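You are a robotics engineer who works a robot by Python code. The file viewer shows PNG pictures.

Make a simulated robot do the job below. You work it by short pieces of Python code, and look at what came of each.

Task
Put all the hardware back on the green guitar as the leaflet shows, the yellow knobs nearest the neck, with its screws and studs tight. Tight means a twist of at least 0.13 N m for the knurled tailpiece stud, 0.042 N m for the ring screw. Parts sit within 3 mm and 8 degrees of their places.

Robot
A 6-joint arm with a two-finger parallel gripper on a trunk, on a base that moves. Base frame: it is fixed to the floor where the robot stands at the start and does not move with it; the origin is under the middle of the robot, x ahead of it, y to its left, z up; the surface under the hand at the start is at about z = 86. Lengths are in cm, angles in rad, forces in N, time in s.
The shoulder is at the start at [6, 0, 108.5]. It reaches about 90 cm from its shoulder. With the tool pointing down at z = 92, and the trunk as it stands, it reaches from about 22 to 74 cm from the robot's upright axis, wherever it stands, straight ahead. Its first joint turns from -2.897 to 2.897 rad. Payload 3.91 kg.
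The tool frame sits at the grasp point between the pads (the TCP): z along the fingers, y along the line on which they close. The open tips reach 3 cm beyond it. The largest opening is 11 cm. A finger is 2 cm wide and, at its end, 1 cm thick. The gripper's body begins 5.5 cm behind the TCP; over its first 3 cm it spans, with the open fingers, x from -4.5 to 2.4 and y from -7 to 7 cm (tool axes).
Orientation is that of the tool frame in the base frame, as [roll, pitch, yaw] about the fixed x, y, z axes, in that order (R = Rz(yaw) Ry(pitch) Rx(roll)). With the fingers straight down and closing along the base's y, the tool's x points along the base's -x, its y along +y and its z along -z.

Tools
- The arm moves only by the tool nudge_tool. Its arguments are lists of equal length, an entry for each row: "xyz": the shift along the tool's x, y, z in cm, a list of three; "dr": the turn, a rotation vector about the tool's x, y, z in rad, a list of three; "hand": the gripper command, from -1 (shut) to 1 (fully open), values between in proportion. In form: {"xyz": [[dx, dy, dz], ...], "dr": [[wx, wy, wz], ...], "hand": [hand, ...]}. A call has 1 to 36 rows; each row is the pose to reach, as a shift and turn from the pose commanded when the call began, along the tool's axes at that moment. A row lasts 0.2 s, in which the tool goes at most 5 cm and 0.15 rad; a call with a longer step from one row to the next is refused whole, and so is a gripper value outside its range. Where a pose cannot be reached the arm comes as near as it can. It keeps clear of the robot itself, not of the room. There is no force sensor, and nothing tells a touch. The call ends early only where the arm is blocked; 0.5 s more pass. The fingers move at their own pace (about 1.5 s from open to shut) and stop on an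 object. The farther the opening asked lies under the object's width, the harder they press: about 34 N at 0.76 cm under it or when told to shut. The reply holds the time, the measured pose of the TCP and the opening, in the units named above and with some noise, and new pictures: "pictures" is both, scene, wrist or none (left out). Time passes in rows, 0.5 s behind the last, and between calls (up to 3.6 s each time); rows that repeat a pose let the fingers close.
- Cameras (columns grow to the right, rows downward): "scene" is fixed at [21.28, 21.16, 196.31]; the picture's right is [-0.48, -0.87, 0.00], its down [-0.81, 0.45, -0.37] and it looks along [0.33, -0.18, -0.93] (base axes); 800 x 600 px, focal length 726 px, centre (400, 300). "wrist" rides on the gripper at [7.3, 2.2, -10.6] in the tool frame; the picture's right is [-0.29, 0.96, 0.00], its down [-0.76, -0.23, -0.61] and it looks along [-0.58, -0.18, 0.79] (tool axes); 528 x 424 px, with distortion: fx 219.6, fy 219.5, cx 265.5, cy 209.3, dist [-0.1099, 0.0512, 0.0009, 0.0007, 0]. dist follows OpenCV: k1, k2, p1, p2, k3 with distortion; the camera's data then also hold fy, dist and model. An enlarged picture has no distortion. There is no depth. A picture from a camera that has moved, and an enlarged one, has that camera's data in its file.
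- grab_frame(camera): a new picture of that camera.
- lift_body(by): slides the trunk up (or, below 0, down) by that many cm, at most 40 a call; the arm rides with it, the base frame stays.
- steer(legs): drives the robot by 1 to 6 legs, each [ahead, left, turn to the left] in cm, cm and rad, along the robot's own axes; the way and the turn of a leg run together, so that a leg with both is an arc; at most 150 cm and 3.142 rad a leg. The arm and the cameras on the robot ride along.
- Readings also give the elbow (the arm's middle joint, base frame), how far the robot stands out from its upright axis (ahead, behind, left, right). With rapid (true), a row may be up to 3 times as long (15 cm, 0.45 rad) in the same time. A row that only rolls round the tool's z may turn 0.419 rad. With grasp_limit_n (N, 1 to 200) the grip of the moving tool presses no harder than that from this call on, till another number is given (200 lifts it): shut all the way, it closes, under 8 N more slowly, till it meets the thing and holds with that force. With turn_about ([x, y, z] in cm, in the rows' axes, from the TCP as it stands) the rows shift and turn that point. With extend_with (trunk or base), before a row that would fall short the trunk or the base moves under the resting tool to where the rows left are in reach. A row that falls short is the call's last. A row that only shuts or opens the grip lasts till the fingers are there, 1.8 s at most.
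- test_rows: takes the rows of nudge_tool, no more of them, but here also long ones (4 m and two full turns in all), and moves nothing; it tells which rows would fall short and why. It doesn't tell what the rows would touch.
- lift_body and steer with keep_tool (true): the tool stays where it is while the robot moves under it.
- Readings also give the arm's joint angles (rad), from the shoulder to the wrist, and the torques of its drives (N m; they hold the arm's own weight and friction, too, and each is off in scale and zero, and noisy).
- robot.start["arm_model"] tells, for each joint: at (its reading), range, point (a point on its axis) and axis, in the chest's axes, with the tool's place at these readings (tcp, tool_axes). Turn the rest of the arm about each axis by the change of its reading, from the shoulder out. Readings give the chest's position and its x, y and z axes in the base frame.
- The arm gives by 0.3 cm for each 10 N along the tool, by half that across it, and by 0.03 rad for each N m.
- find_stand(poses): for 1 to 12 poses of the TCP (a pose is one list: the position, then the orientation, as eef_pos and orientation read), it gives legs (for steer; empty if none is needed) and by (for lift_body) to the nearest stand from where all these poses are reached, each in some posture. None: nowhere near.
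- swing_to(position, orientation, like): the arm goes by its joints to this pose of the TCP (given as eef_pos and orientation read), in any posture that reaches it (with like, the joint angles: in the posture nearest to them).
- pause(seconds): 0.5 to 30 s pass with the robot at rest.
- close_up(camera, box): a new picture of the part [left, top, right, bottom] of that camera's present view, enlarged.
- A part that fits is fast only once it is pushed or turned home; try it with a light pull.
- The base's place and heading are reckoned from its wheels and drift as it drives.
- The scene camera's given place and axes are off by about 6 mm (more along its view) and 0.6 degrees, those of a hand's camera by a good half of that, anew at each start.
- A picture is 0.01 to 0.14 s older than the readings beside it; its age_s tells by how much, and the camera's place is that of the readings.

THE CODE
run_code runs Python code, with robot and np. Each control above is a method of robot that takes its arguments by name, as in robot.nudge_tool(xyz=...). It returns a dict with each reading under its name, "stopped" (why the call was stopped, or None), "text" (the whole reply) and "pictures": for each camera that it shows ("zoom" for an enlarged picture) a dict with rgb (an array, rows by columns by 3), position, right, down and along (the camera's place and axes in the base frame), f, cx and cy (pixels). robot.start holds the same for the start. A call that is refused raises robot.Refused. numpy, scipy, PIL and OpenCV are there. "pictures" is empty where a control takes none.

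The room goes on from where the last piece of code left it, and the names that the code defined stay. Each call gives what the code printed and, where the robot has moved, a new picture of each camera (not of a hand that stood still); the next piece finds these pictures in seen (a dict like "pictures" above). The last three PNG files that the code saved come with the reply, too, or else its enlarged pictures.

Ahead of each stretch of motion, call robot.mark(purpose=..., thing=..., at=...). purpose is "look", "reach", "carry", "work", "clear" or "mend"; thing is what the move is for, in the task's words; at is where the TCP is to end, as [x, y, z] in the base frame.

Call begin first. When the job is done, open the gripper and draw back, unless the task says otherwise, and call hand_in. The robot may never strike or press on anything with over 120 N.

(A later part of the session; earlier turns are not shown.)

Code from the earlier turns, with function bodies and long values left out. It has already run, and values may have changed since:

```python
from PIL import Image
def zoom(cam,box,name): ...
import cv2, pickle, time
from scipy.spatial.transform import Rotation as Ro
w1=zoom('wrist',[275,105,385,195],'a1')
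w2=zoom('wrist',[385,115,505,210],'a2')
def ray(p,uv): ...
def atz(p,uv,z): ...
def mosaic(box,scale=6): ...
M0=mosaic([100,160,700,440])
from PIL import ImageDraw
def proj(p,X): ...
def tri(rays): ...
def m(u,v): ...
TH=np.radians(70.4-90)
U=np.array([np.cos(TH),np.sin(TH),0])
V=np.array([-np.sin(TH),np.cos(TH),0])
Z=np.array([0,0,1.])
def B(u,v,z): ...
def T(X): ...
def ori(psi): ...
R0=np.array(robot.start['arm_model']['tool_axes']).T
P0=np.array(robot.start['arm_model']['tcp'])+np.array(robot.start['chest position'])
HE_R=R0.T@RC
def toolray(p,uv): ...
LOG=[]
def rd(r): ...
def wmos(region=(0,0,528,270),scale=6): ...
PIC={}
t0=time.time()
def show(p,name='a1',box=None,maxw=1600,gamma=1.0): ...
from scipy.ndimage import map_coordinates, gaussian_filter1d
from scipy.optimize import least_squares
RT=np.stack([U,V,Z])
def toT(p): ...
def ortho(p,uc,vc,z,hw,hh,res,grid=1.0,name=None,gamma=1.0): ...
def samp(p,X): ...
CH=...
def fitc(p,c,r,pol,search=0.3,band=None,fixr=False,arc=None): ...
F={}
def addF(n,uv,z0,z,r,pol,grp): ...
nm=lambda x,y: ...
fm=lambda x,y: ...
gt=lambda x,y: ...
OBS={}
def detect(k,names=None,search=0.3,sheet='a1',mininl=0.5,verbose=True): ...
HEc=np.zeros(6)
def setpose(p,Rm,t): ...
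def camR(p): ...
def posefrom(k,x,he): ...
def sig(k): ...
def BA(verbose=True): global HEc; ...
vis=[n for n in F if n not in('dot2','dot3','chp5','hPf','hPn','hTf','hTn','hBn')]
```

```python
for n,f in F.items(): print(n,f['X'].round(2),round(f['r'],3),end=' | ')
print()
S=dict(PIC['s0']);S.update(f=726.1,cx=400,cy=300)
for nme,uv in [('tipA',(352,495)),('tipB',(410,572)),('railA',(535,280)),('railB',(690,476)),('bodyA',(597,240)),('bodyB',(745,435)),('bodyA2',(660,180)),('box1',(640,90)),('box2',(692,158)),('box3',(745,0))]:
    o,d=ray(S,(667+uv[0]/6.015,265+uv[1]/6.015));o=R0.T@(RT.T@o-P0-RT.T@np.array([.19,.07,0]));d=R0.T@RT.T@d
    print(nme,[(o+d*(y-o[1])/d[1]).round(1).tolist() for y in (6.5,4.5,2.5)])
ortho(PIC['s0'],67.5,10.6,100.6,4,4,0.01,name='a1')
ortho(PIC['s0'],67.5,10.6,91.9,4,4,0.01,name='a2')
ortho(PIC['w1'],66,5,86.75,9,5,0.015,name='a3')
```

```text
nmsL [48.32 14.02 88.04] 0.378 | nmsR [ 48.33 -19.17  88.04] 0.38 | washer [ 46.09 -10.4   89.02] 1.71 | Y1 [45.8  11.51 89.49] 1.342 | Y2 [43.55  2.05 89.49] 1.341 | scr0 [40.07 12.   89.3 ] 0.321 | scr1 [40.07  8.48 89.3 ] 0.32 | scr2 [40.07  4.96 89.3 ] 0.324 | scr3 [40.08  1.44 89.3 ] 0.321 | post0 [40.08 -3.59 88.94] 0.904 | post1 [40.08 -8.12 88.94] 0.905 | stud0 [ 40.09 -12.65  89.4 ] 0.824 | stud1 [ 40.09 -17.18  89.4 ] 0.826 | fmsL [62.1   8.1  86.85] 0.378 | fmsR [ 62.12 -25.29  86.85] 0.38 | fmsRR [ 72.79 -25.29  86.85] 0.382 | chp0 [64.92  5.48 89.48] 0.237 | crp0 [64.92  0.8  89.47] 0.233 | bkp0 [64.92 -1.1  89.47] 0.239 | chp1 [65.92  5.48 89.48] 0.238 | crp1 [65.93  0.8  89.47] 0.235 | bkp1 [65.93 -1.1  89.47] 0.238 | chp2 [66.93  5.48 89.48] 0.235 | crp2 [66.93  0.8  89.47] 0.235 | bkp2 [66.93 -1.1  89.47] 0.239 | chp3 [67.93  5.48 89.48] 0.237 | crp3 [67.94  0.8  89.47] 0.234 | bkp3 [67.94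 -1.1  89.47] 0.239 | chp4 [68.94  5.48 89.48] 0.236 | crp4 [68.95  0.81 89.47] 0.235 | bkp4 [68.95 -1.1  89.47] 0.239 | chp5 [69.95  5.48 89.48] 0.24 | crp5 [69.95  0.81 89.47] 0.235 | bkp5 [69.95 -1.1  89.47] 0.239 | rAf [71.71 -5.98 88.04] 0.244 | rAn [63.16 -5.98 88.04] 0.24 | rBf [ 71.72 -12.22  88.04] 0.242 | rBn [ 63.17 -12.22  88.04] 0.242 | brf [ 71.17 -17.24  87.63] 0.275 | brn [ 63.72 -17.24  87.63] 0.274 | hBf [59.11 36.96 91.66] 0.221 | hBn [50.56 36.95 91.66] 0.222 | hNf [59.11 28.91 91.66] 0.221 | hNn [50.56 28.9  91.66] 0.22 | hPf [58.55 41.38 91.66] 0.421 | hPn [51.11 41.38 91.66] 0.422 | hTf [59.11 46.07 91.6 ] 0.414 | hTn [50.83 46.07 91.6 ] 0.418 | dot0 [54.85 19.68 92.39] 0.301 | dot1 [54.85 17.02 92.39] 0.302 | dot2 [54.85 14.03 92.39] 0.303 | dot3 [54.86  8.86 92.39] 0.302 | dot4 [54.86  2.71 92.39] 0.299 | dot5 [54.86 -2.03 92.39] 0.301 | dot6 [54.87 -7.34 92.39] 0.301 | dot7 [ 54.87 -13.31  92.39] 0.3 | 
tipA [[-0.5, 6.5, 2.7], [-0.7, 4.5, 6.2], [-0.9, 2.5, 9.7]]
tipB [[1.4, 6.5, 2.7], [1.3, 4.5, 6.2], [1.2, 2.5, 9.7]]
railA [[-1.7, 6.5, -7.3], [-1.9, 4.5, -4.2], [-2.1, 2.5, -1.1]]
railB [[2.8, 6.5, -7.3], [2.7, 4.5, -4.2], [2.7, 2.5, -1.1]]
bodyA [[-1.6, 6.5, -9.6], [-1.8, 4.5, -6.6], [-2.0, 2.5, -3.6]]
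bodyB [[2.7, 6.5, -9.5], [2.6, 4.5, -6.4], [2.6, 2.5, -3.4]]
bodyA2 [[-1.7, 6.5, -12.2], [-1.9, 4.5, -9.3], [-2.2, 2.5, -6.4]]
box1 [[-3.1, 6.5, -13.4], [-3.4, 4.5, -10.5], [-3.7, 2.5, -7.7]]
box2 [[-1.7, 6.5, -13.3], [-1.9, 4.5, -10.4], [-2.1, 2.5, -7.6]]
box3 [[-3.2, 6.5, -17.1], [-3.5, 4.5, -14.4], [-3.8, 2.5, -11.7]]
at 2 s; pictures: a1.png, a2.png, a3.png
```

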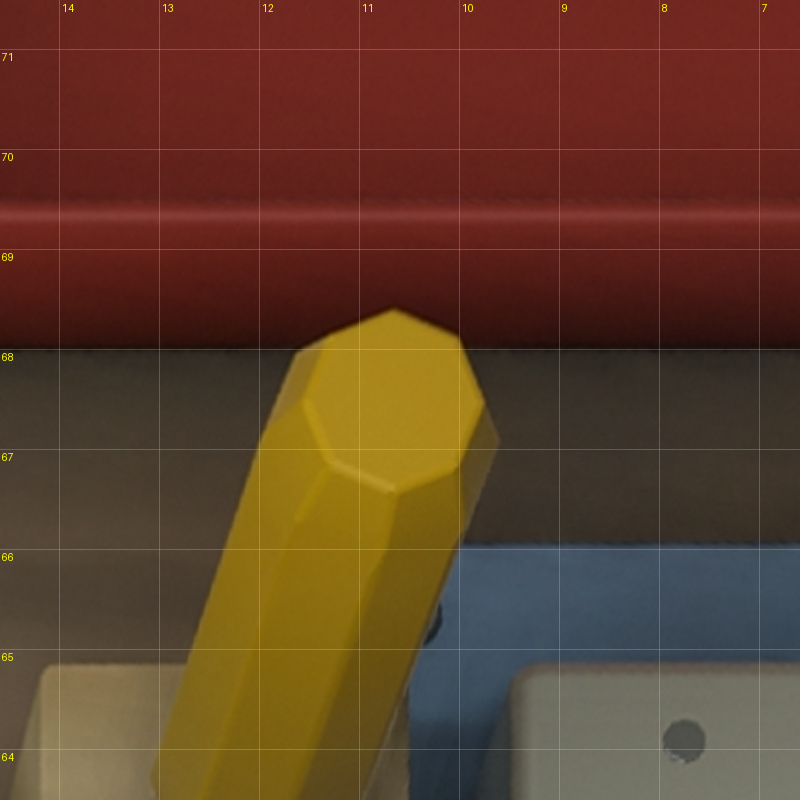

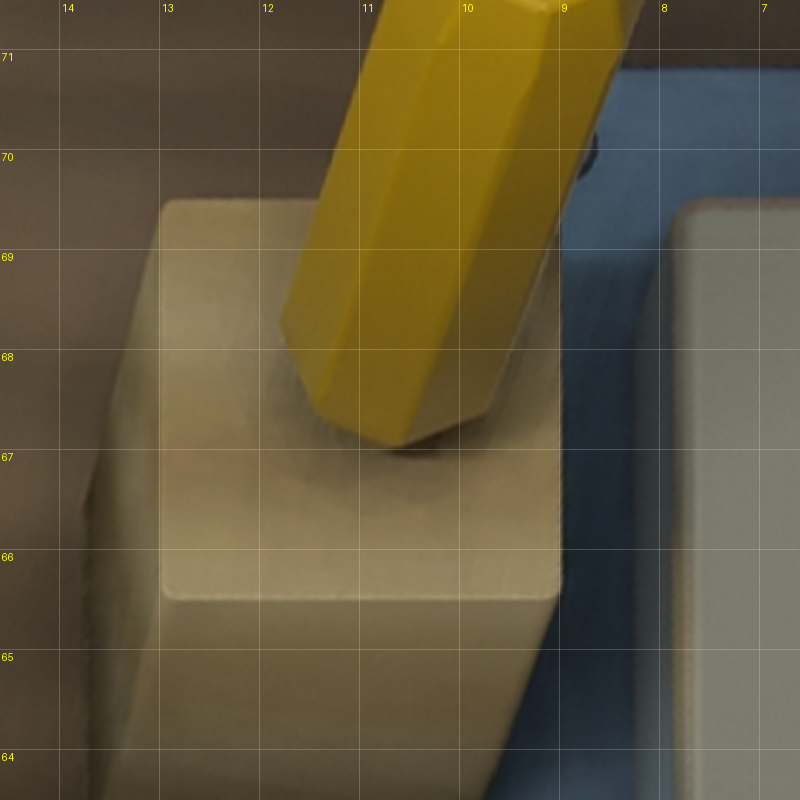

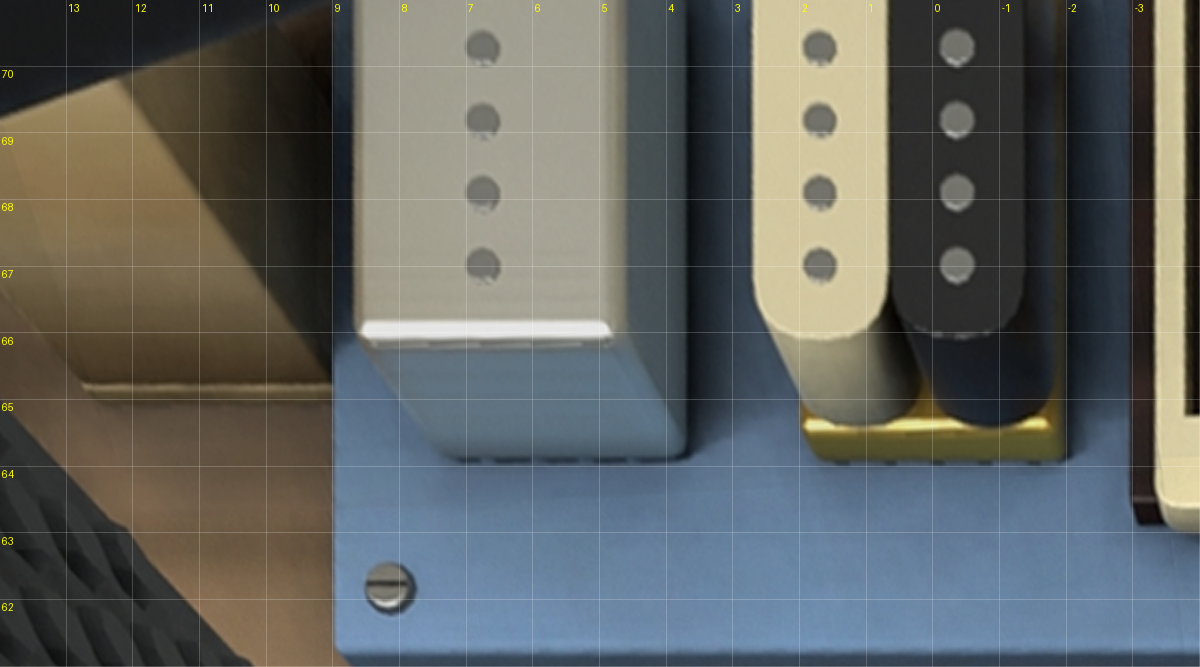

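```python
D0=np.diag([-1.,1,-1])
def Rpsi(psi): return Ro.from_euler('z',psi).as_matrix()@D0      # tool axes in the table frame
def hv(w): return float(np.clip(2*w/11-1,-1,1))
class C: pass
C.P=RT@np.array(LOG[-1]['eef_pos']);C.psi=-TH;C.tilt=np.zeros(3);C.w=11.;C.bias=np.zeros(3);C.rb=np.zeros(3)
def Rc(psi,tilt): return Ro.from_rotvec(tilt).as_matrix()@Rpsi(psi)
def mk(rows):
    R=Rc(C.psi,C.tilt)
    return dict(xyz=[[float(x) for x in R.T@(P-C.P)] for P,ps,tl,w in rows],
                dr=[[float(x) for x in Ro.from_matrix(R.T@Rc(ps,tl)).as_rotvec()] for P,ps,tl,w in rows],
                hand=[hv(w) for P,ps,tl,w in rows])
def send(rows,quiet=False,**kw):
    i=0
    while i<len(rows):
        j=i
        while j<len(rows) and j-i<36 and abs(rows[j][1]-C.psi)<3.13: j+=1
        r=rd(robot.nudge_tool(**mk(rows[i:j]),**kw))
        P,ps,tl,w=rows[j-1];C.P=np.array(P);C.psi=ps;C.tilt=np.array(tl);C.w=w
        LOG[-1]['cmd']=(C.P.copy(),C.psi,C.tilt.copy(),C.w)
        e=RT@np.array(r['eef_pos'])
        if not quiet or r['stopped']: print('t',r['t'],'rows',j-i,'eef',e.round(2),'eef-cmd',(e-C.P).round(2),'w',r['grip_width'],'q7',r['joint angles'][6],'tq',r['joint torques'],'stopped',r['stopped'])
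        if r['stopped']: print(r['text']);return r
        i=j
    return r
def prof(t,t0,T,ra=0.4):
    if T<=1e-6: return float(t>=t0)
    ra=min(ra,T/2);x=np.clip(t-t0,0,T);v=1/(T-ra)
    if x<ra: return .5*v*x*x/ra
    if x>T-ra: return 1-.5*v*(T-x)**2/ra
    return v*(x-ra/2)
def tinv(fr,T,ra=0.4):
    ts=np.linspace(0,T,200);return float(np.interp(fr,[prof(t,0,T,ra) for t in ts],ts))
def dur(d,v,ra=0.4):
    d=abs(d)
    if d<1e-4: return 0.
    return d/v+ra if d>v*ra else max(0.4,2*np.sqrt(d*ra/v))
def plan(P,psi=None,w=None,zc=None,lift=None,drop=None,v=20,vz=12,tilt=None,vup=None):
    P=np.array(P,float);psi=C.psi if psi is None else psi;w=C.w if w is None else w;tilt=C.tilt if tilt is None else np.array(tilt)
    P0_=C.P.copy();d=P-P0_;rows=[]
    if zc is None:
        Th=max(dur(np.linalg.norm(d),v),dur(psi-C.psi,.72),0.2);n=int(np.ceil(Th/.2-1e-6));Th=n*.2
        for k in range(1,n+1):
            s=prof(k*.2,0,Th);rows.append((P0_+s*d,C.psi+s*(psi-C.psi),C.tilt+s*(tilt-C.tilt),w))
        return rows
    up=zc-P0_[2];dn=zc-P[2]
    Tu=dur(up,vup or vz);Td=dur(dn,vz);Th=max(dur(np.linalg.norm(d[:2]),v),dur(psi-C.psi,.72))
    th=tinv(min(1,(lift if lift is not None else up)/up),Tu) if up>1e-3 else 0
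    td=max(th+Th-(tinv(1-min(1,(drop if drop is not None else dn)/dn),Td) if dn>1e-3 else 0),Tu)
    Tt=max(th+Th,td+Td);n=int(np.ceil(Tt/.2-1e-6))
    for k in range(1,n+1):
        t=k*Tt/n;s=prof(t,th,Th);Q=P0_+s*d;Q[2]=P0_[2]+up*prof(t,0,Tu)-dn*prof(t,td,Td)
        rows.append((Q,C.psi+s*(psi-C.psi),C.tilt+s*(tilt-C.tilt),w if t>th+0.2 or k==n else C.w))
    return rows
def mark(purpose,thing,P): robot.mark(purpose=purpose,thing=thing,at=[round(float(x),2) for x in RT.T@np.array(P)])
def snap(k,region=(0,0,528,270)):
    p=toT(wmos(region));p['cmd']=(C.P.copy(),C.psi,C.tilt.copy(),C.w)
    PIC[k]=p;setpose(p,*posefrom(k,np.zeros(6),HEc));return p
print(C.P)
tgt=[67.44,4.55,100.]
rows=plan(tgt,np.pi/2,w=8.6,v=16)
print(robot.test_rows(**mk(rows))['text'])
mark('reach','chrome pickup',tgt)
r=send(rows)
print(r['text'])
p=snap('w2');show(p,'a1')
```

```text
[ 46.56516626  -9.97777986 112.8       ]
every row is in reach
t 4.9 rows 11 eef [ 67.43   4.56 100.12] eef-cmd [-0.01  0.01  0.12] w 8.59 q7 -1.791 tq [0.18, -20.08, -0.44, -6.29, -0.02, 0.06, -0.04] stopped None
t: 4.9
eef_pos: [65.05, -18.32, 100.12]
orientation: [-3.138, -0.003, -1.914]
grip_width: 8.59
joint angles: [0.564, 0.752, 0.0, 1.237, -0.002, 1.148, -1.791]
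joint torques: [0.18, -20.08, -0.44, -6.29, -0.02, 0.06, -0.04]
elbow: [39.98, -2.55, 137.08]
joints allow a turn about the tool's z of: [4.712, -1.222]
trunk travel left (down, up): [-52.5, 6.5]
robot x, y, heading: [14.68, 9.93, 0.002]
stands out: [56.2, 29.6, 29.6, 36.6]
chest position: [14.86, 9.57, 108.38]
chest axes: [[1.0, 0.0009, -0.0008], [-0.0009, 1.0, 0.0003], [0.0008, -0.0003, 1.0]]
at 5 s; pictures: scene, wrist, a1.png
```

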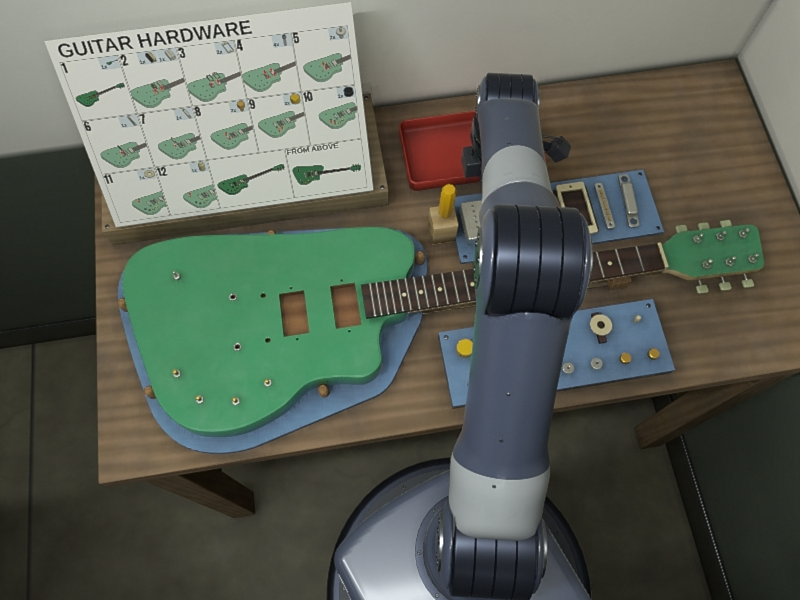

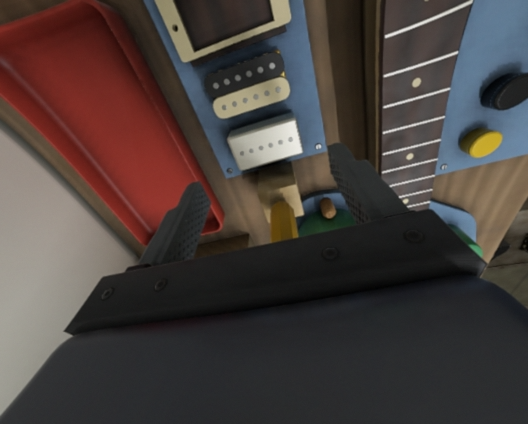

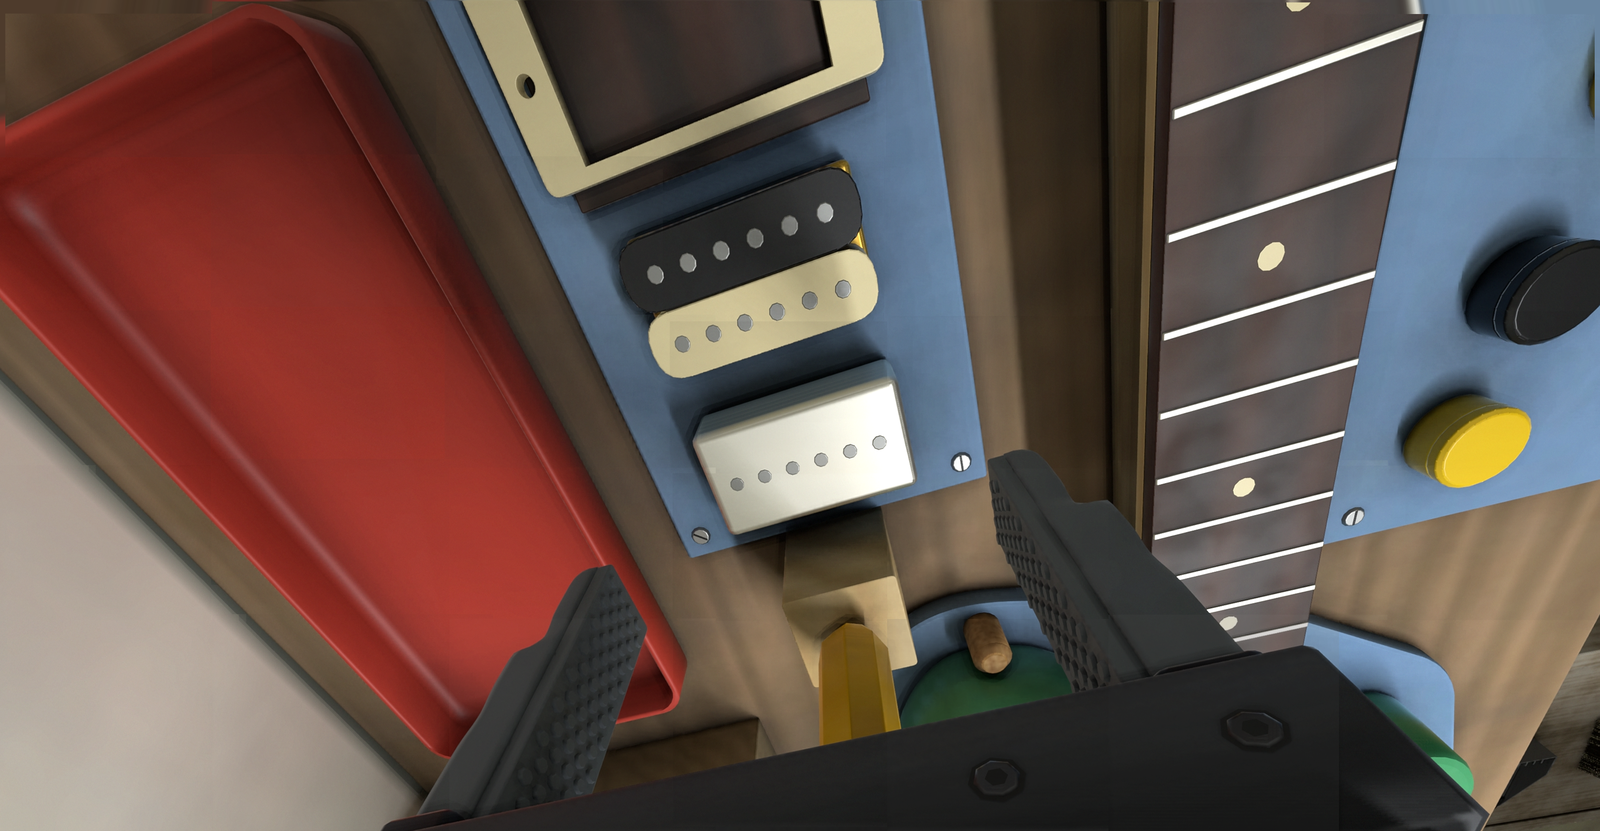

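```python
F['fmsLL']=dict(X=np.array([72.78,8.1,86.85]),r=.38,pol='r',grp='fms',on=True)
print(detect('w2',search=.5,sheet='a1'))
BA()
for k in('w1','w2'):
    p=PIC[k];rr=p['reading'];Rt=p['R0']@HE_R.T
    print(k,'cam in tool',Rt.T@(p['t0']-RT@np.array(rr['eef_pos'])), Ro.from_matrix(RT.T@Rt).as_euler('xyz'),rr['orientation'])
# fingertip crops
def crop(p,c,h,s,gamma=.55):
    x,y=int(c[0]),int(c[1]);im=p['rgb'][y-h:y+h,x-h:x+h];im=(255*(im/255.)**gamma).astype(np.uint8)
    return cv2.resize(im,None,fx=s,fy=s,interpolation=cv2.INTER_CUBIC)
cs=[('w1',(1200,1260)),('w1',(2200,980)),('w2',(1290,1235)),('w2',(2090,1020))]
ims=[crop(PIC[k],c,130,2) for k,c in cs]
Image.fromarray(np.vstack([np.hstack(ims[:2]),np.hstack(ims[2:])])).save('a2.png')
z=zoom('scene',[445,110,578,210],'a3')
```

```text
26
s0 56 med 0.002 [0.816 0.277 0.307] [-0.0014  0.0056 -0.0006] []
w1 47 med 0.003 [-0.016 -0.029  0.044] [ 0.0001 -0.0002  0.    ] []
w0a 4 med 0.002 [0.229 0.129 0.004] [ 0.0001 -0.0002  0.0006] []
w0b 6 med 0.003 [0.238 0.128 0.004] [ 0.0001 -0.      0.0005] []
w2 26 med 0.002 [-0.014  0.015 -0.058] [-0.0004 -0.0001 -0.0002] []
HE [-0.019  0.129  0.218] [-0.0005 -0.0002  0.0006] sd [0.1622 0.2082 0.2475 0.0015 0.003  0.0037]
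{'br': np.float64(87.82), 'bush': np.float64(91.6), 'chp': np.float64(89.661), 'dot': np.float64(92.549), 'fms': np.float64(87.035), 'knob': np.float64(89.655), 'nms': np.float64(88.225), 'post': np.float64(89.109), 'ring': np.float64(88.232), 'scr': np.float64(89.47), 'stud': np.float64(89.573), 'top': np.float64(91.823), 'washer': np.float64(89.192), 'zp': np.float64(89.657)}
w1 cam in tool [  7.16257169   2.30484652 -10.45349719] [-3.14096059e+00  1.65735186e-03 -3.14149747e+00] [3.14, 0.0, 3.141]
w2 cam in tool [  7.12674876   2.18197528 -10.53795739] [-3.13911691e+00  3.33490290e-04 -1.91435290e+00] [-3.138, -0.003, -1.914]
at 5 s; pictures: a1.png, a2.png, a3.png
```

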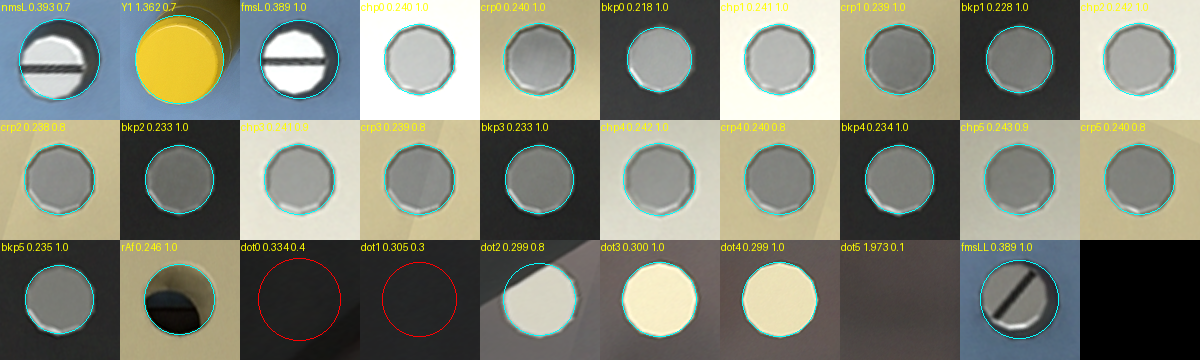

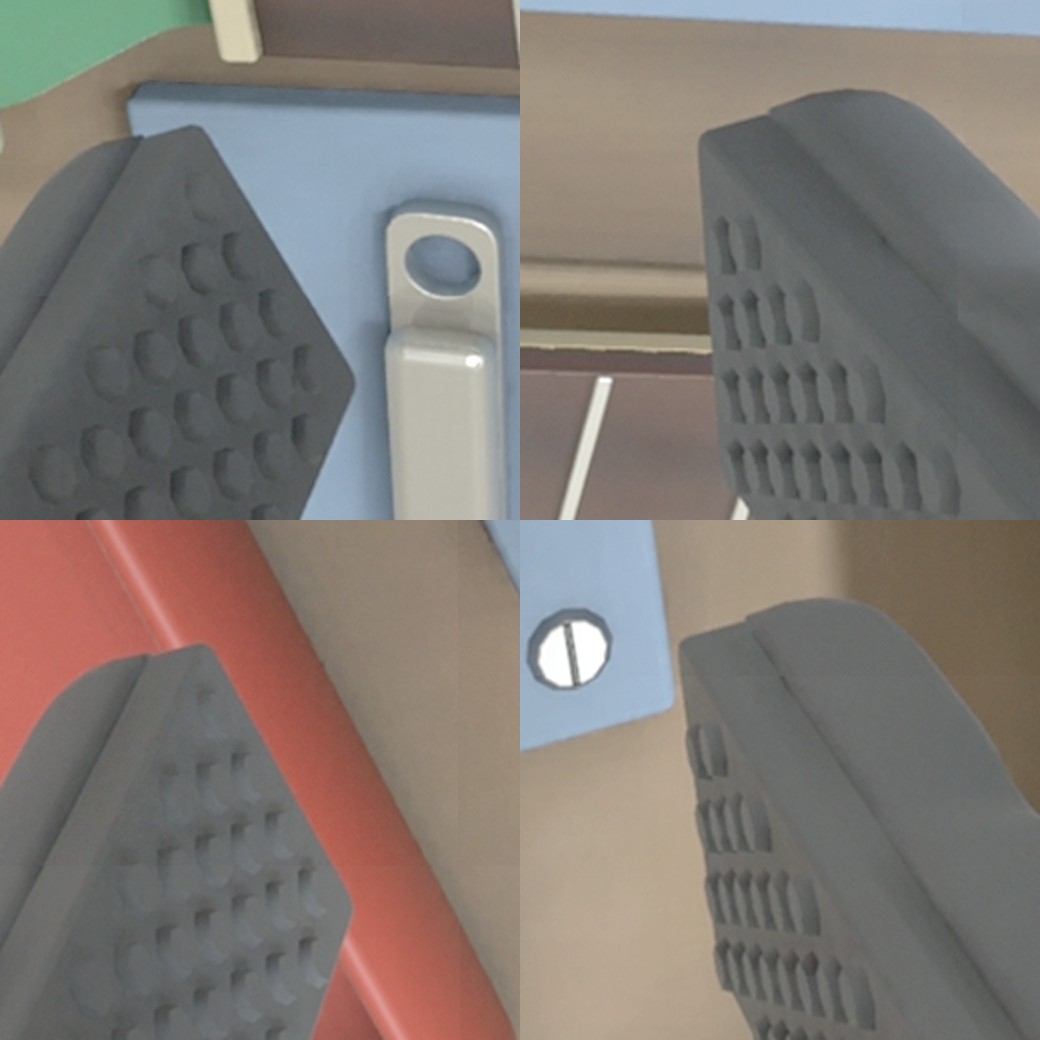

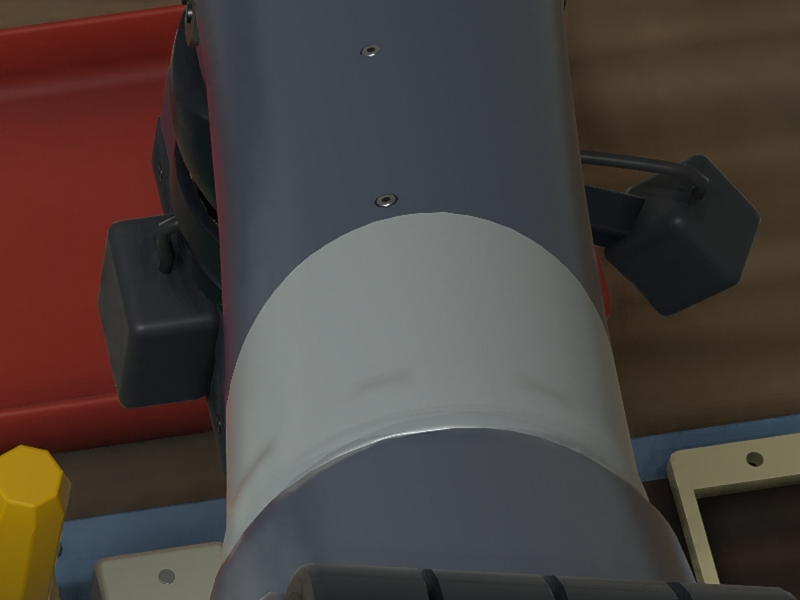

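```python
HE_t=np.array([7.2,2.22,-10.52])
def camtool():
    return HE_R@Ro.from_rotvec(HEc[3:]).as_matrix(),HE_t+HE_R@HEc[:3]
def toolpose(p):
    Rct,tct=camtool();Rt=camR(p)@Rct.T
    return p['position']-Rt@tct,Rt
def toolray(p,uv):
    Rct,tct=camtool();d=Rct@np.array([(uv[0]-p['cx'])/p['f'],(uv[1]-p['cy'])/p['f'],1]);return tct.copy(),d/np.linalg.norm(d)
print(camtool()[1])
for nme,a,b,sg in [('L+',(1170,1192),(1263.5,1166.5),-1),('L-',(1248.5,1321.5),(1336.5,1300),-1),('R+',(2159,916.5),(2039.5,950),1)]:
    o1,d1=toolray(PIC['w1'],a);o2,d2=toolray(PIC['w2'],b)
    print(nme,*tri([(o1-[0,sg*5.5,0],d1),(o2-[0,sg*4.295,0],d2)]))
    for zz in (2.5,2.75,3): print('   ',zz,(o1+d1*(zz-o1[2])/d1[2]-[0,sg*5.5,0]).round(3),(o2+d2*(zz-o2[2])/d2[2]-[0,sg*4.295,0]).round(3))
Pt,Rt=toolpose(PIC['w2']);print(Pt,Pt-C.P,Ro.from_matrix(Rt@Rpsi(C.psi).T).as_rotvec())
def sceneP(z):
    q=dict(z);setpose(q,camR(PIC['s0']),PIC['s0']['position']);return q
zs=sceneP(z)
for nme,uv in [('box top near',(128,327)),('box top far',(108,222)),('box bot near',(120,405)),('box bot far',(98,300)),('cam1',(665,315)),('cam2',(603,255)),('cam3',(760,218))]:
    o,d=ray(zs,uv);o=Rt.T@(o-Pt);d=Rt.T@d
    print(nme,[(o+d*(zz-o[2])/d[2]).round(1).tolist() for zz in (-7.5,-9,-11,-13)])
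```

```text
[  6.98107019   2.13340009 -10.42489015]
L+ [ 1.0254739  -0.19885569  2.83604361] [0.004, 0.004]
    2.5 [1.181e+00 1.000e-03 2.500e+00] [ 1.172 -0.032  2.5  ]
    2.75 [ 1.069 -0.147  2.75 ] [ 1.06  -0.157  2.75 ]
    3 [ 0.957 -0.295  3.   ] [ 0.947 -0.282  3.   ]
L- [-0.94608963 -0.21941351  2.84396744] [0.007, 0.007]
    2.5 [-0.732 -0.014  2.5  ] [-0.749 -0.049  2.5  ]
    2.75 [-0.881 -0.161  2.75 ] [-0.899 -0.174  2.75 ]
    3 [-1.031 -0.309  3.   ] [-1.048 -0.3    3.   ]
R+ [1.01296448 0.07489445 2.81741417] [0.0, 0.0]
    2.5 [ 1.156 -0.008  2.5  ] [1.156 0.021 2.5  ]
    2.75 [1.043 0.057 2.75 ] [1.044 0.063 2.75 ]
    3 [0.93  0.122 3.   ] [0.931 0.106 3.   ]
[ 67.45518149   4.64588436 100.07753438] [0.01518149 0.09588436 0.07753438] [-9.17298842e-05 -2.61271608e-03 -1.68196915e-03]
box top near [[-4.0, -0.0, -7.5], [-4.3, 0.9, -9.0], [-4.8, 2.1, -11.0], [-5.2, 3.3, -13.0]]
box top far [[-3.9, -3.0, -7.5], [-4.2, -2.0, -9.0], [-4.7, -0.7, -11.0], [-5.1, 0.5, -13.0]]
box bot near [[-4.6, 2.0, -7.5], [-4.9, 2.9, -9.0], [-5.3, 4.1, -11.0], [-5.7, 5.2, -13.0]]
box bot far [[-4.6, -0.9, -7.5], [-4.9, 0.0, -9.0], [-5.3, 1.3, -11.0], [-5.7, 2.5, -13.0]]
cam1 [[8.6, 1.7, -7.5], [8.1, 2.6, -9.0], [7.4, 3.7, -11.0], [6.7, 4.9, -13.0]]
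cam2 [[7.6, -0.2, -7.5], [7.1, 0.7, -9.0], [6.4, 2.0, -11.0], [5.7, 3.2, -13.0]]
cam3 [[11.5, -0.6, -7.5], [11.0, 0.3, -9.0], [10.2, 1.6, -11.0], [9.4, 2.8, -13.0]]
at 5 s; pictures: none, as the robot has not moved
```

```python
def edge(p,ax,c,rng,z,band=.15,pol=None,n=40,full=False):
    cs=c+np.linspace(-band,band,81);ts=np.linspace(rng[0],rng[1],n)
    a,b=np.broadcast_arrays(cs[None,:],ts[:,None])
    X=np.stack([a,b,a*0+z] if ax=='u' else [b,a,a*0+z],-1)
    s=samp(p,X)
    def one(s):
        g=gaussian_filter1d(s,1.5,axis=0,order=1,mode='nearest')
        g=np.linalg.norm(g,axis=1) if pol is None else g@np.array(pol)
        j=g[2:-2].argmax()+2;dj=.5*(g[j-1]-g[j+1])/min(g[j-1]-2*g[j]+g[j+1],-1e-9)
        return cs[0]+(j+np.clip(dj,-1,1))*(cs[1]-cs[0])
    if full: return one(s.mean(0)),(one(s[n//2:].mean(0))-one(s[:n//2].mean(0)))/((rng[1]-rng[0])/2)
    return one(s.mean(0))
def zat(p,ax,c,z,ctrue):
    i=0 if ax=='u' else 1;o=p['position'];return o[2]+(z-o[2])*(ctrue-o[i])/(c-o[i])
def cross(l):
    A=[];b=[]
    for p,ax,c,z in l:
        i=0 if ax=='u' else 1;o=p['position'];k=(c-o[i])/(z-o[2]);A.append([1,-k]);b.append(c-k*z)
    return np.linalg.lstsq(np.array(A),np.array(b),rcond=None)[0]
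s0=PIC['s0'];zt=F['hNf']['X'][2]
for n in('hNf','hNn','hBf','hBn','chp0','chp5','fmsL','fmsLL'): print(n,F[n]['X'].round(3))
for nme in 'NB':
    c=(F['h%sf'%nme]['X']+F['h%sn'%nme]['X'])/2
    e=[edge(s0,'u',c[0]+s*3.58,(c[1]-1.5,c[1]+1.5),zt) for s in(-1,1)]+[edge(s0,'v',c[1]+s*1.98,(c[0]-3,c[0]+2.5),zt) for s in(-1,1)]
    fl=edge(s0,'u',c[0]+3.0,(c[1]-1.,c[1]+1.),zt,band=.3)
    print(nme,c.round(3),(np.array(e)-c[[0,0,1,1]]).round(3),'floor',zat(s0,'u',fl,zt,e[1])-zt)
c=(F['chp0']['X']+F['chp5']['X'])/2;print('chrome',c)
l=[(PIC[k],'v',edge(PIC[k],'v',F['fmsL']['X'][1]+.95,(61.6,63),86.95,band=.3),86.95) for k in('w1','w2')];print('mat left edge',cross(l))
ortho(PIC['w2'],c[0],c[1]-2.5,89.6,7,5,0.0125,name='a1')
ortho(PIC['w2'],c[0],c[1]-2.5,86.95,7,7,0.0125,name='a2')
```

```text
hNf [59.416 28.769 91.823]
hNn [50.905 28.768 91.823]
hBf [59.421 36.78  91.823]
hBn [50.909 36.778 91.823]
chp0 [65.171  5.439 89.661]
chp5 [70.172  5.435 89.661]
fmsL [62.371  8.041 87.035]
fmsLL [72.984  8.043 87.035]
N [55.161 28.768 91.823] [-3.583  3.584 -1.976  1.974] floor -1.3975418702948303
B [55.165 36.779 91.823] [-3.578  3.577 -1.974  1.974] floor -1.3899186539159416
chrome [67.67121888  5.43659694 89.66059566]
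mat left edge [ 8.93067094 86.937104  ]
at 5 s; pictures: a1.png, a2.png
```

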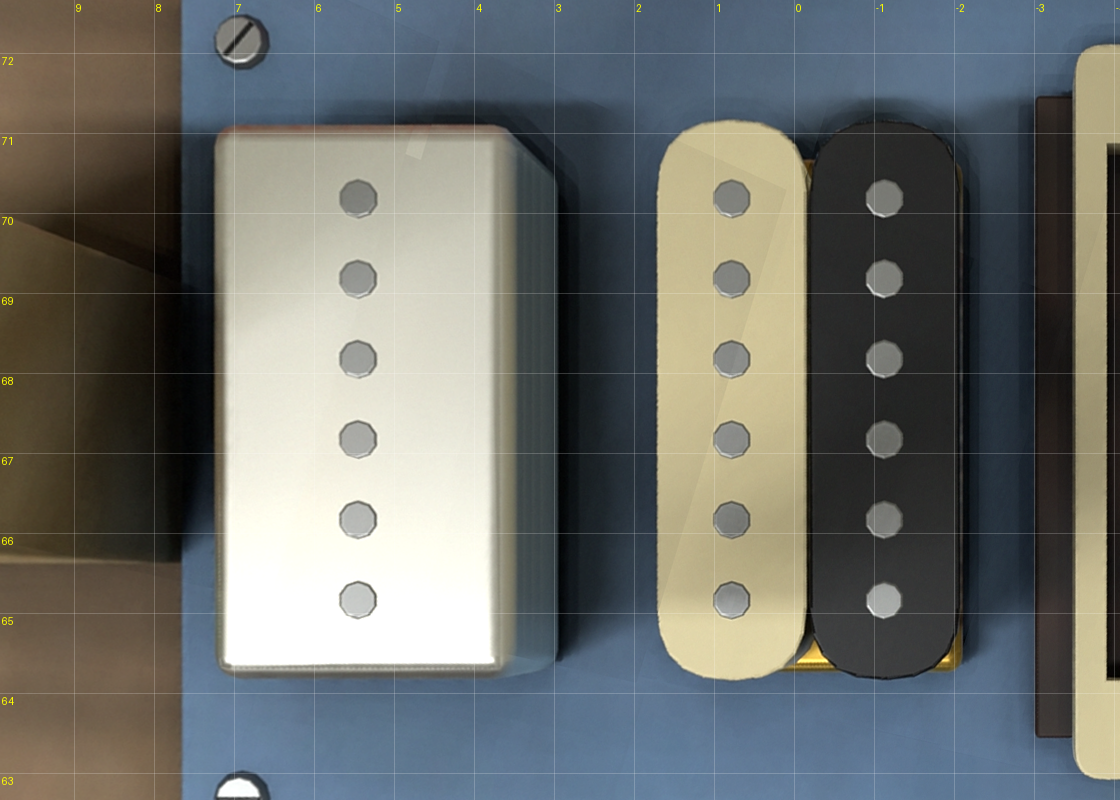

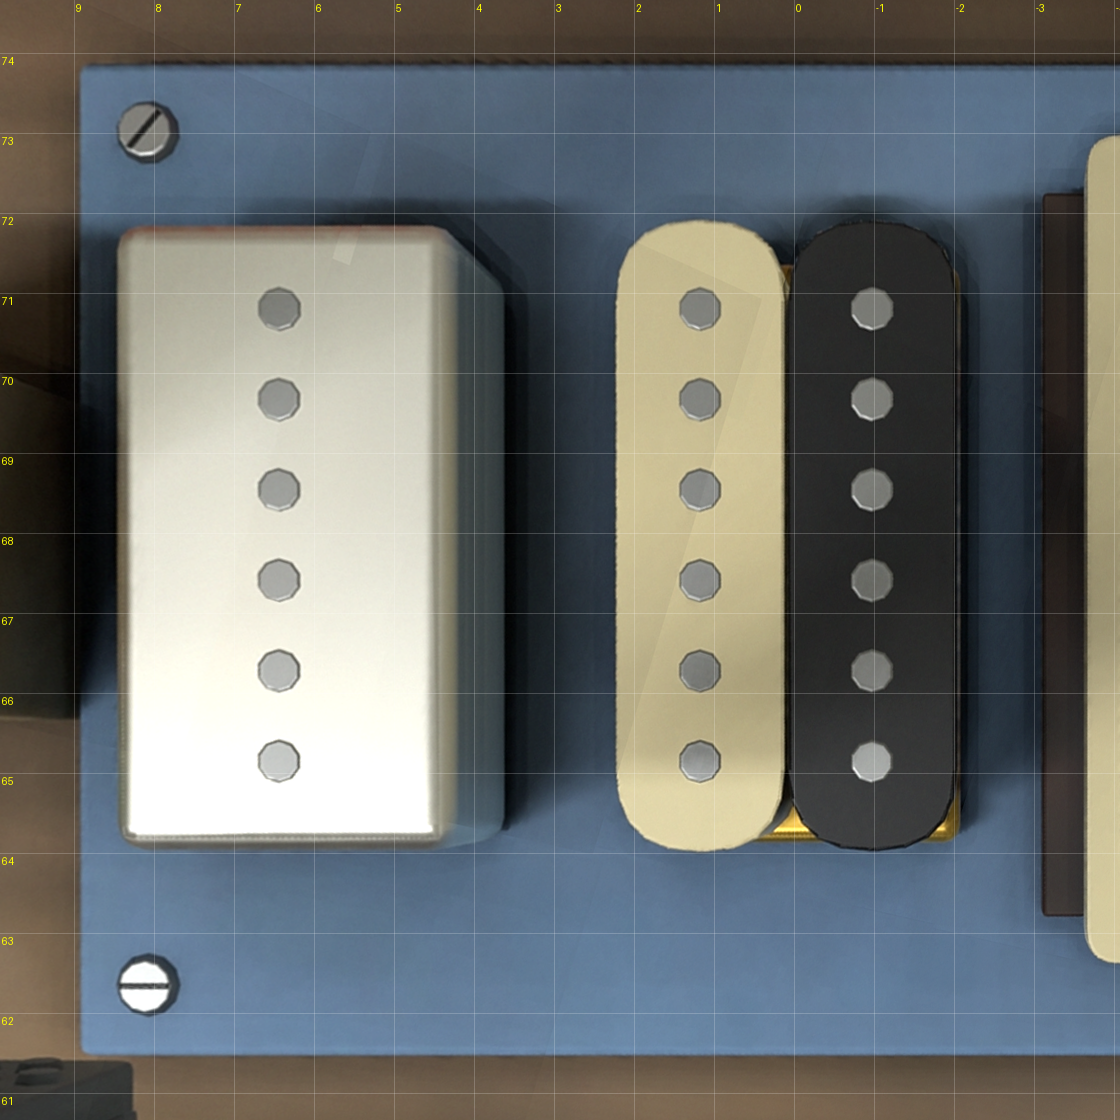

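```python
def pnp(k):
    p=PIC[k];ns=list(OBS[k]);X=np.array([F[n]['X'] for n in ns]).reshape(-1,3);q=np.array([OBS[k][n]['q'] for n in ns]).reshape(-1,2)
    def res(d,parts=False):
        Rm,t=posefrom(k,d,HEc);c=(X-t)@Rm;e=c[:,:2]-(q-[p['cx'],p['cy']])/p['f']*c[:,2:]
        if parts: return np.linalg.norm(e,axis=1)
        e=(e/np.hypot(.008,.5*c[:,2:]/p['f'])).ravel();return np.concatenate([e/(1+(e/2.)**2)**.35,d/sig(k)])
    r=least_squares(res,p.get('dx',np.zeros(6)),x_scale=sig(k));d=r.x;p['dx']=d;setpose(p,*posefrom(k,d,HEc));en=res(d,True)
    bad=[n for n,a in zip(ns,en) if a>.06]
    for n in bad: OBS[k].pop(n)
    if bad: print('drop',bad);return pnp(k)
    return d,en
def occluded(p,X,w):
    Pt,Rt=toolpose(p);o=camtool()[1];x=Rt.T@(X-Pt)
    s=np.linspace(0,1,200)[:,None];q=o+s*(x-o)
    body=(q[:,2]<-5.3)&(np.abs(q[:,0])<2.5)&(np.abs(q[:,1])<6)
    fing=(q[:,2]<2.9)&(np.abs(q[:,0])<1.0)&(np.abs(q[:,1])>w/2+.1)&(np.abs(q[:,1])<w/2+np.where(q[:,2]>1.2,1.,1.5))
    return bool((body|fing).any())
def bias(k):
    p=PIC[k];Pt,Rt=toolpose(p);P,ps,tl,w=p['cmd']
    C.bias=Pt-P;C.rb=Ro.from_matrix(Rt@Rc(ps,tl).T).as_rotvec();C.Pt=Pt;C.Rt=Rt
    C.act=Ro.from_matrix(Rt@Rpsi(ps).T).as_rotvec()
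    print(k,'TCP',Pt.round(3),'psi %.4f'%(ps+C.act[2]),'tilt',C.act[:2].round(4),'| bias',C.bias.round(3),C.rb.round(4))
def loc(k,region=(0,0,528,270),sheet='a1',search=.25,skip=()):
    p=snap(k,region);w=p['reading']['grip_width']
    names=[n for n,f in F.items() if f['on'] and n not in skip and not occluded(p,f['X'],w)]
    detect(k,names,search=search,sheet=sheet);d,en=pnp(k)
    print(k,len(en),'marks, med %.3f'%(np.median(en) if len(en) else -1),'dx',d[:3].round(3),d[3:].round(4));bias(k);return p
def goal(P,psi,tilt=(0,0,0)):
    return dict(P=np.array(P,float)-C.bias,psi=psi-C.rb[2],tilt=np.array([tilt[0]-C.rb[0],tilt[1]-C.rb[1],0]))
def grip(w,**kw): return send([(C.P.copy(),C.psi,C.tilt.copy(),w)],**kw)
def off(*pre):
    for n in F:
        if any(n.startswith(a) for a in pre): F[n]['on']=False
FC=np.array([.04,-.06,0]);TIP=2.9
bias('w2')
g=goal(np.array([67.67,4.58,91.5])-Rpsi(np.pi/2)@FC,np.pi/2)
mark('reach','chrome pickup',g['P'])
r=send(plan(**g,v=9))
p=loc('w3');show(p,'a2')
```

```text
w2 TCP [ 67.455   4.646 100.078] psi 1.5691 tilt [-0.0001 -0.0026] | bias [0.015 0.096 0.078] [-0.0001 -0.0026 -0.0017]
t 6.6 rows 7 eef [67.45  4.59 91.39] eef-cmd [-0.15  0.07 -0.03] w 8.59 q7 -1.787 tq [0.22, -21.38, -0.51, -5.28, -0.06, -0.08, 0.04] stopped None
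w3 21 marks, med 0.002 dx [ 0.136 -0.111  0.071] [-0.0006 -0.0008  0.0003]
w3 TCP [67.556  4.661 91.516] psi 1.5687 tilt [-0.     -0.0024] | bias [-0.039  0.137  0.094] [-0.0001 -0.005  -0.0038]
at 7 s; pictures: scene, wrist, a1.png, a2.png
```

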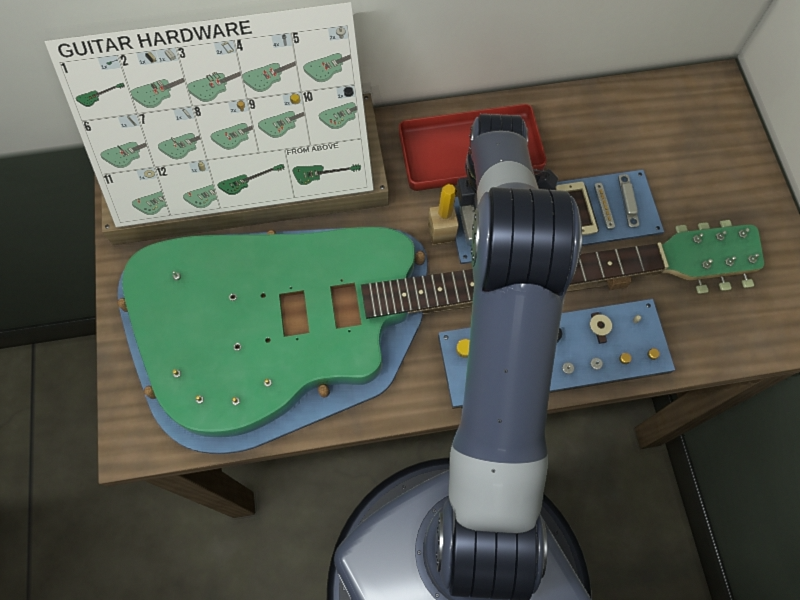

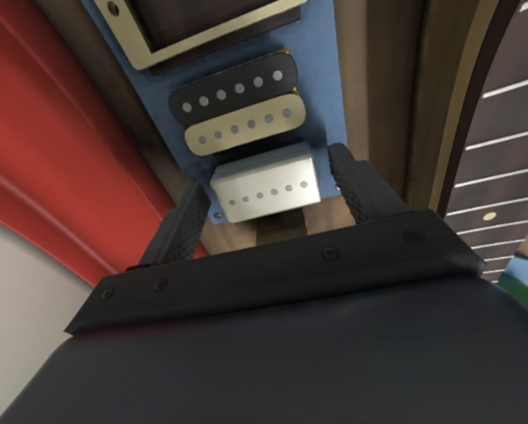

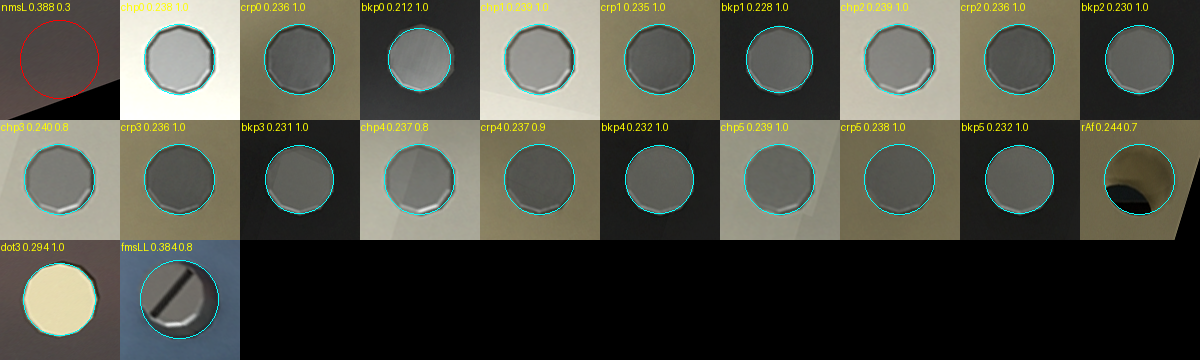

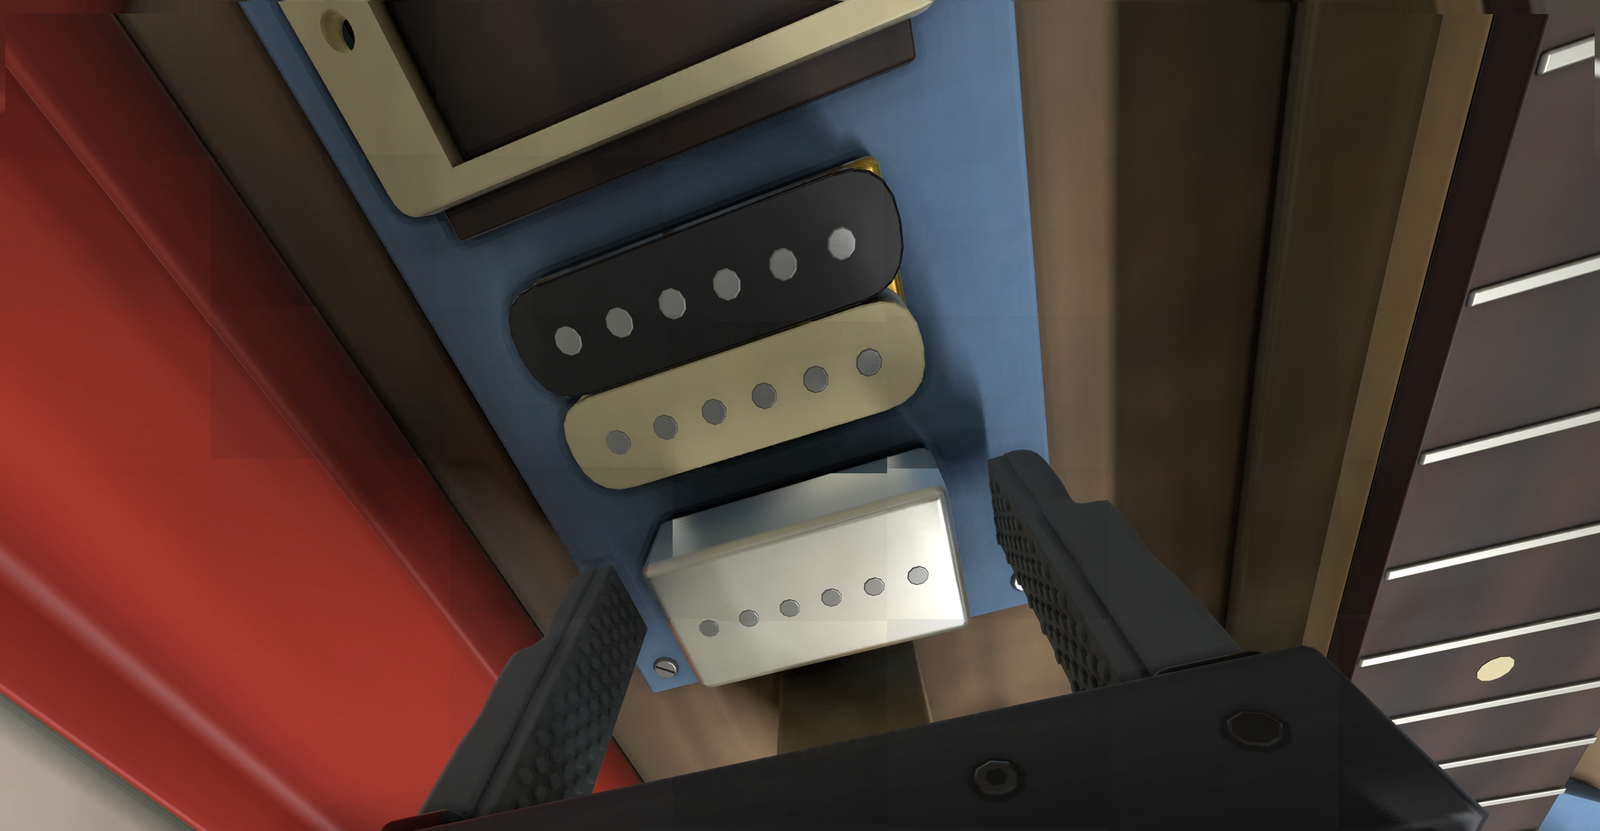

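```python
r=grip(0)
off('chp')
p=loc('w4',region=(130,0,528,250))
def held(p,names,dz=0,shift=(0,0),search=.3):
    out=[]
    for n in names:
        f=F[n];r=fitc(p,f['X']+[shift[0],shift[1],dz],f['r'],f['pol'],search);out.append(r['c'])
        print(n,r['c'].round(3),round(r['r'],3),round(r['inl'],2))
    return np.array(out)
ch=held(p,['chp%d'%i for i in range(6)])
IN=(ch-C.Pt)@C.Rt;print(IN.round(3))
```

```text
t 7.8 rows 1 eef [67.46  4.54 91.38] eef-cmd [-0.13  0.02 -0.04] w 6.92 q7 -1.789 tq [-0.06, -19.72, -0.4, -4.71, 0.03, 0.2, 0.01] stopped None
w4 13 marks, med 0.002 dx [-0.015  0.008 -0.084] [-0.0001 -0.0003 -0.0003]
w4 TCP [67.565  4.596 91.473] psi 1.5687 tilt [-0.001  -0.0017] | bias [-0.03   0.072  0.051] [-0.0011 -0.0043 -0.0038]
chp0 [65.111  5.464 89.661] 0.238 1.0
chp1 [66.11   5.46  89.661] 0.24 1.0
chp2 [67.112  5.457 89.661] 0.24 0.99
chp3 [68.113  5.453 89.661] 0.241 0.82
chp4 [69.114  5.451 89.661] 0.24 0.8
chp5 [70.114  5.445 89.661] 0.241 1.0
[[-0.864  2.458  1.807]
 [-0.863  1.46   1.809]
 [-0.861  0.457  1.811]
 [-0.86  -0.543  1.812]
 [-0.86  -1.545  1.814]
 [-0.856 -2.544  1.816]]
at 8 s; pictures: scene, wrist, a1.png
```

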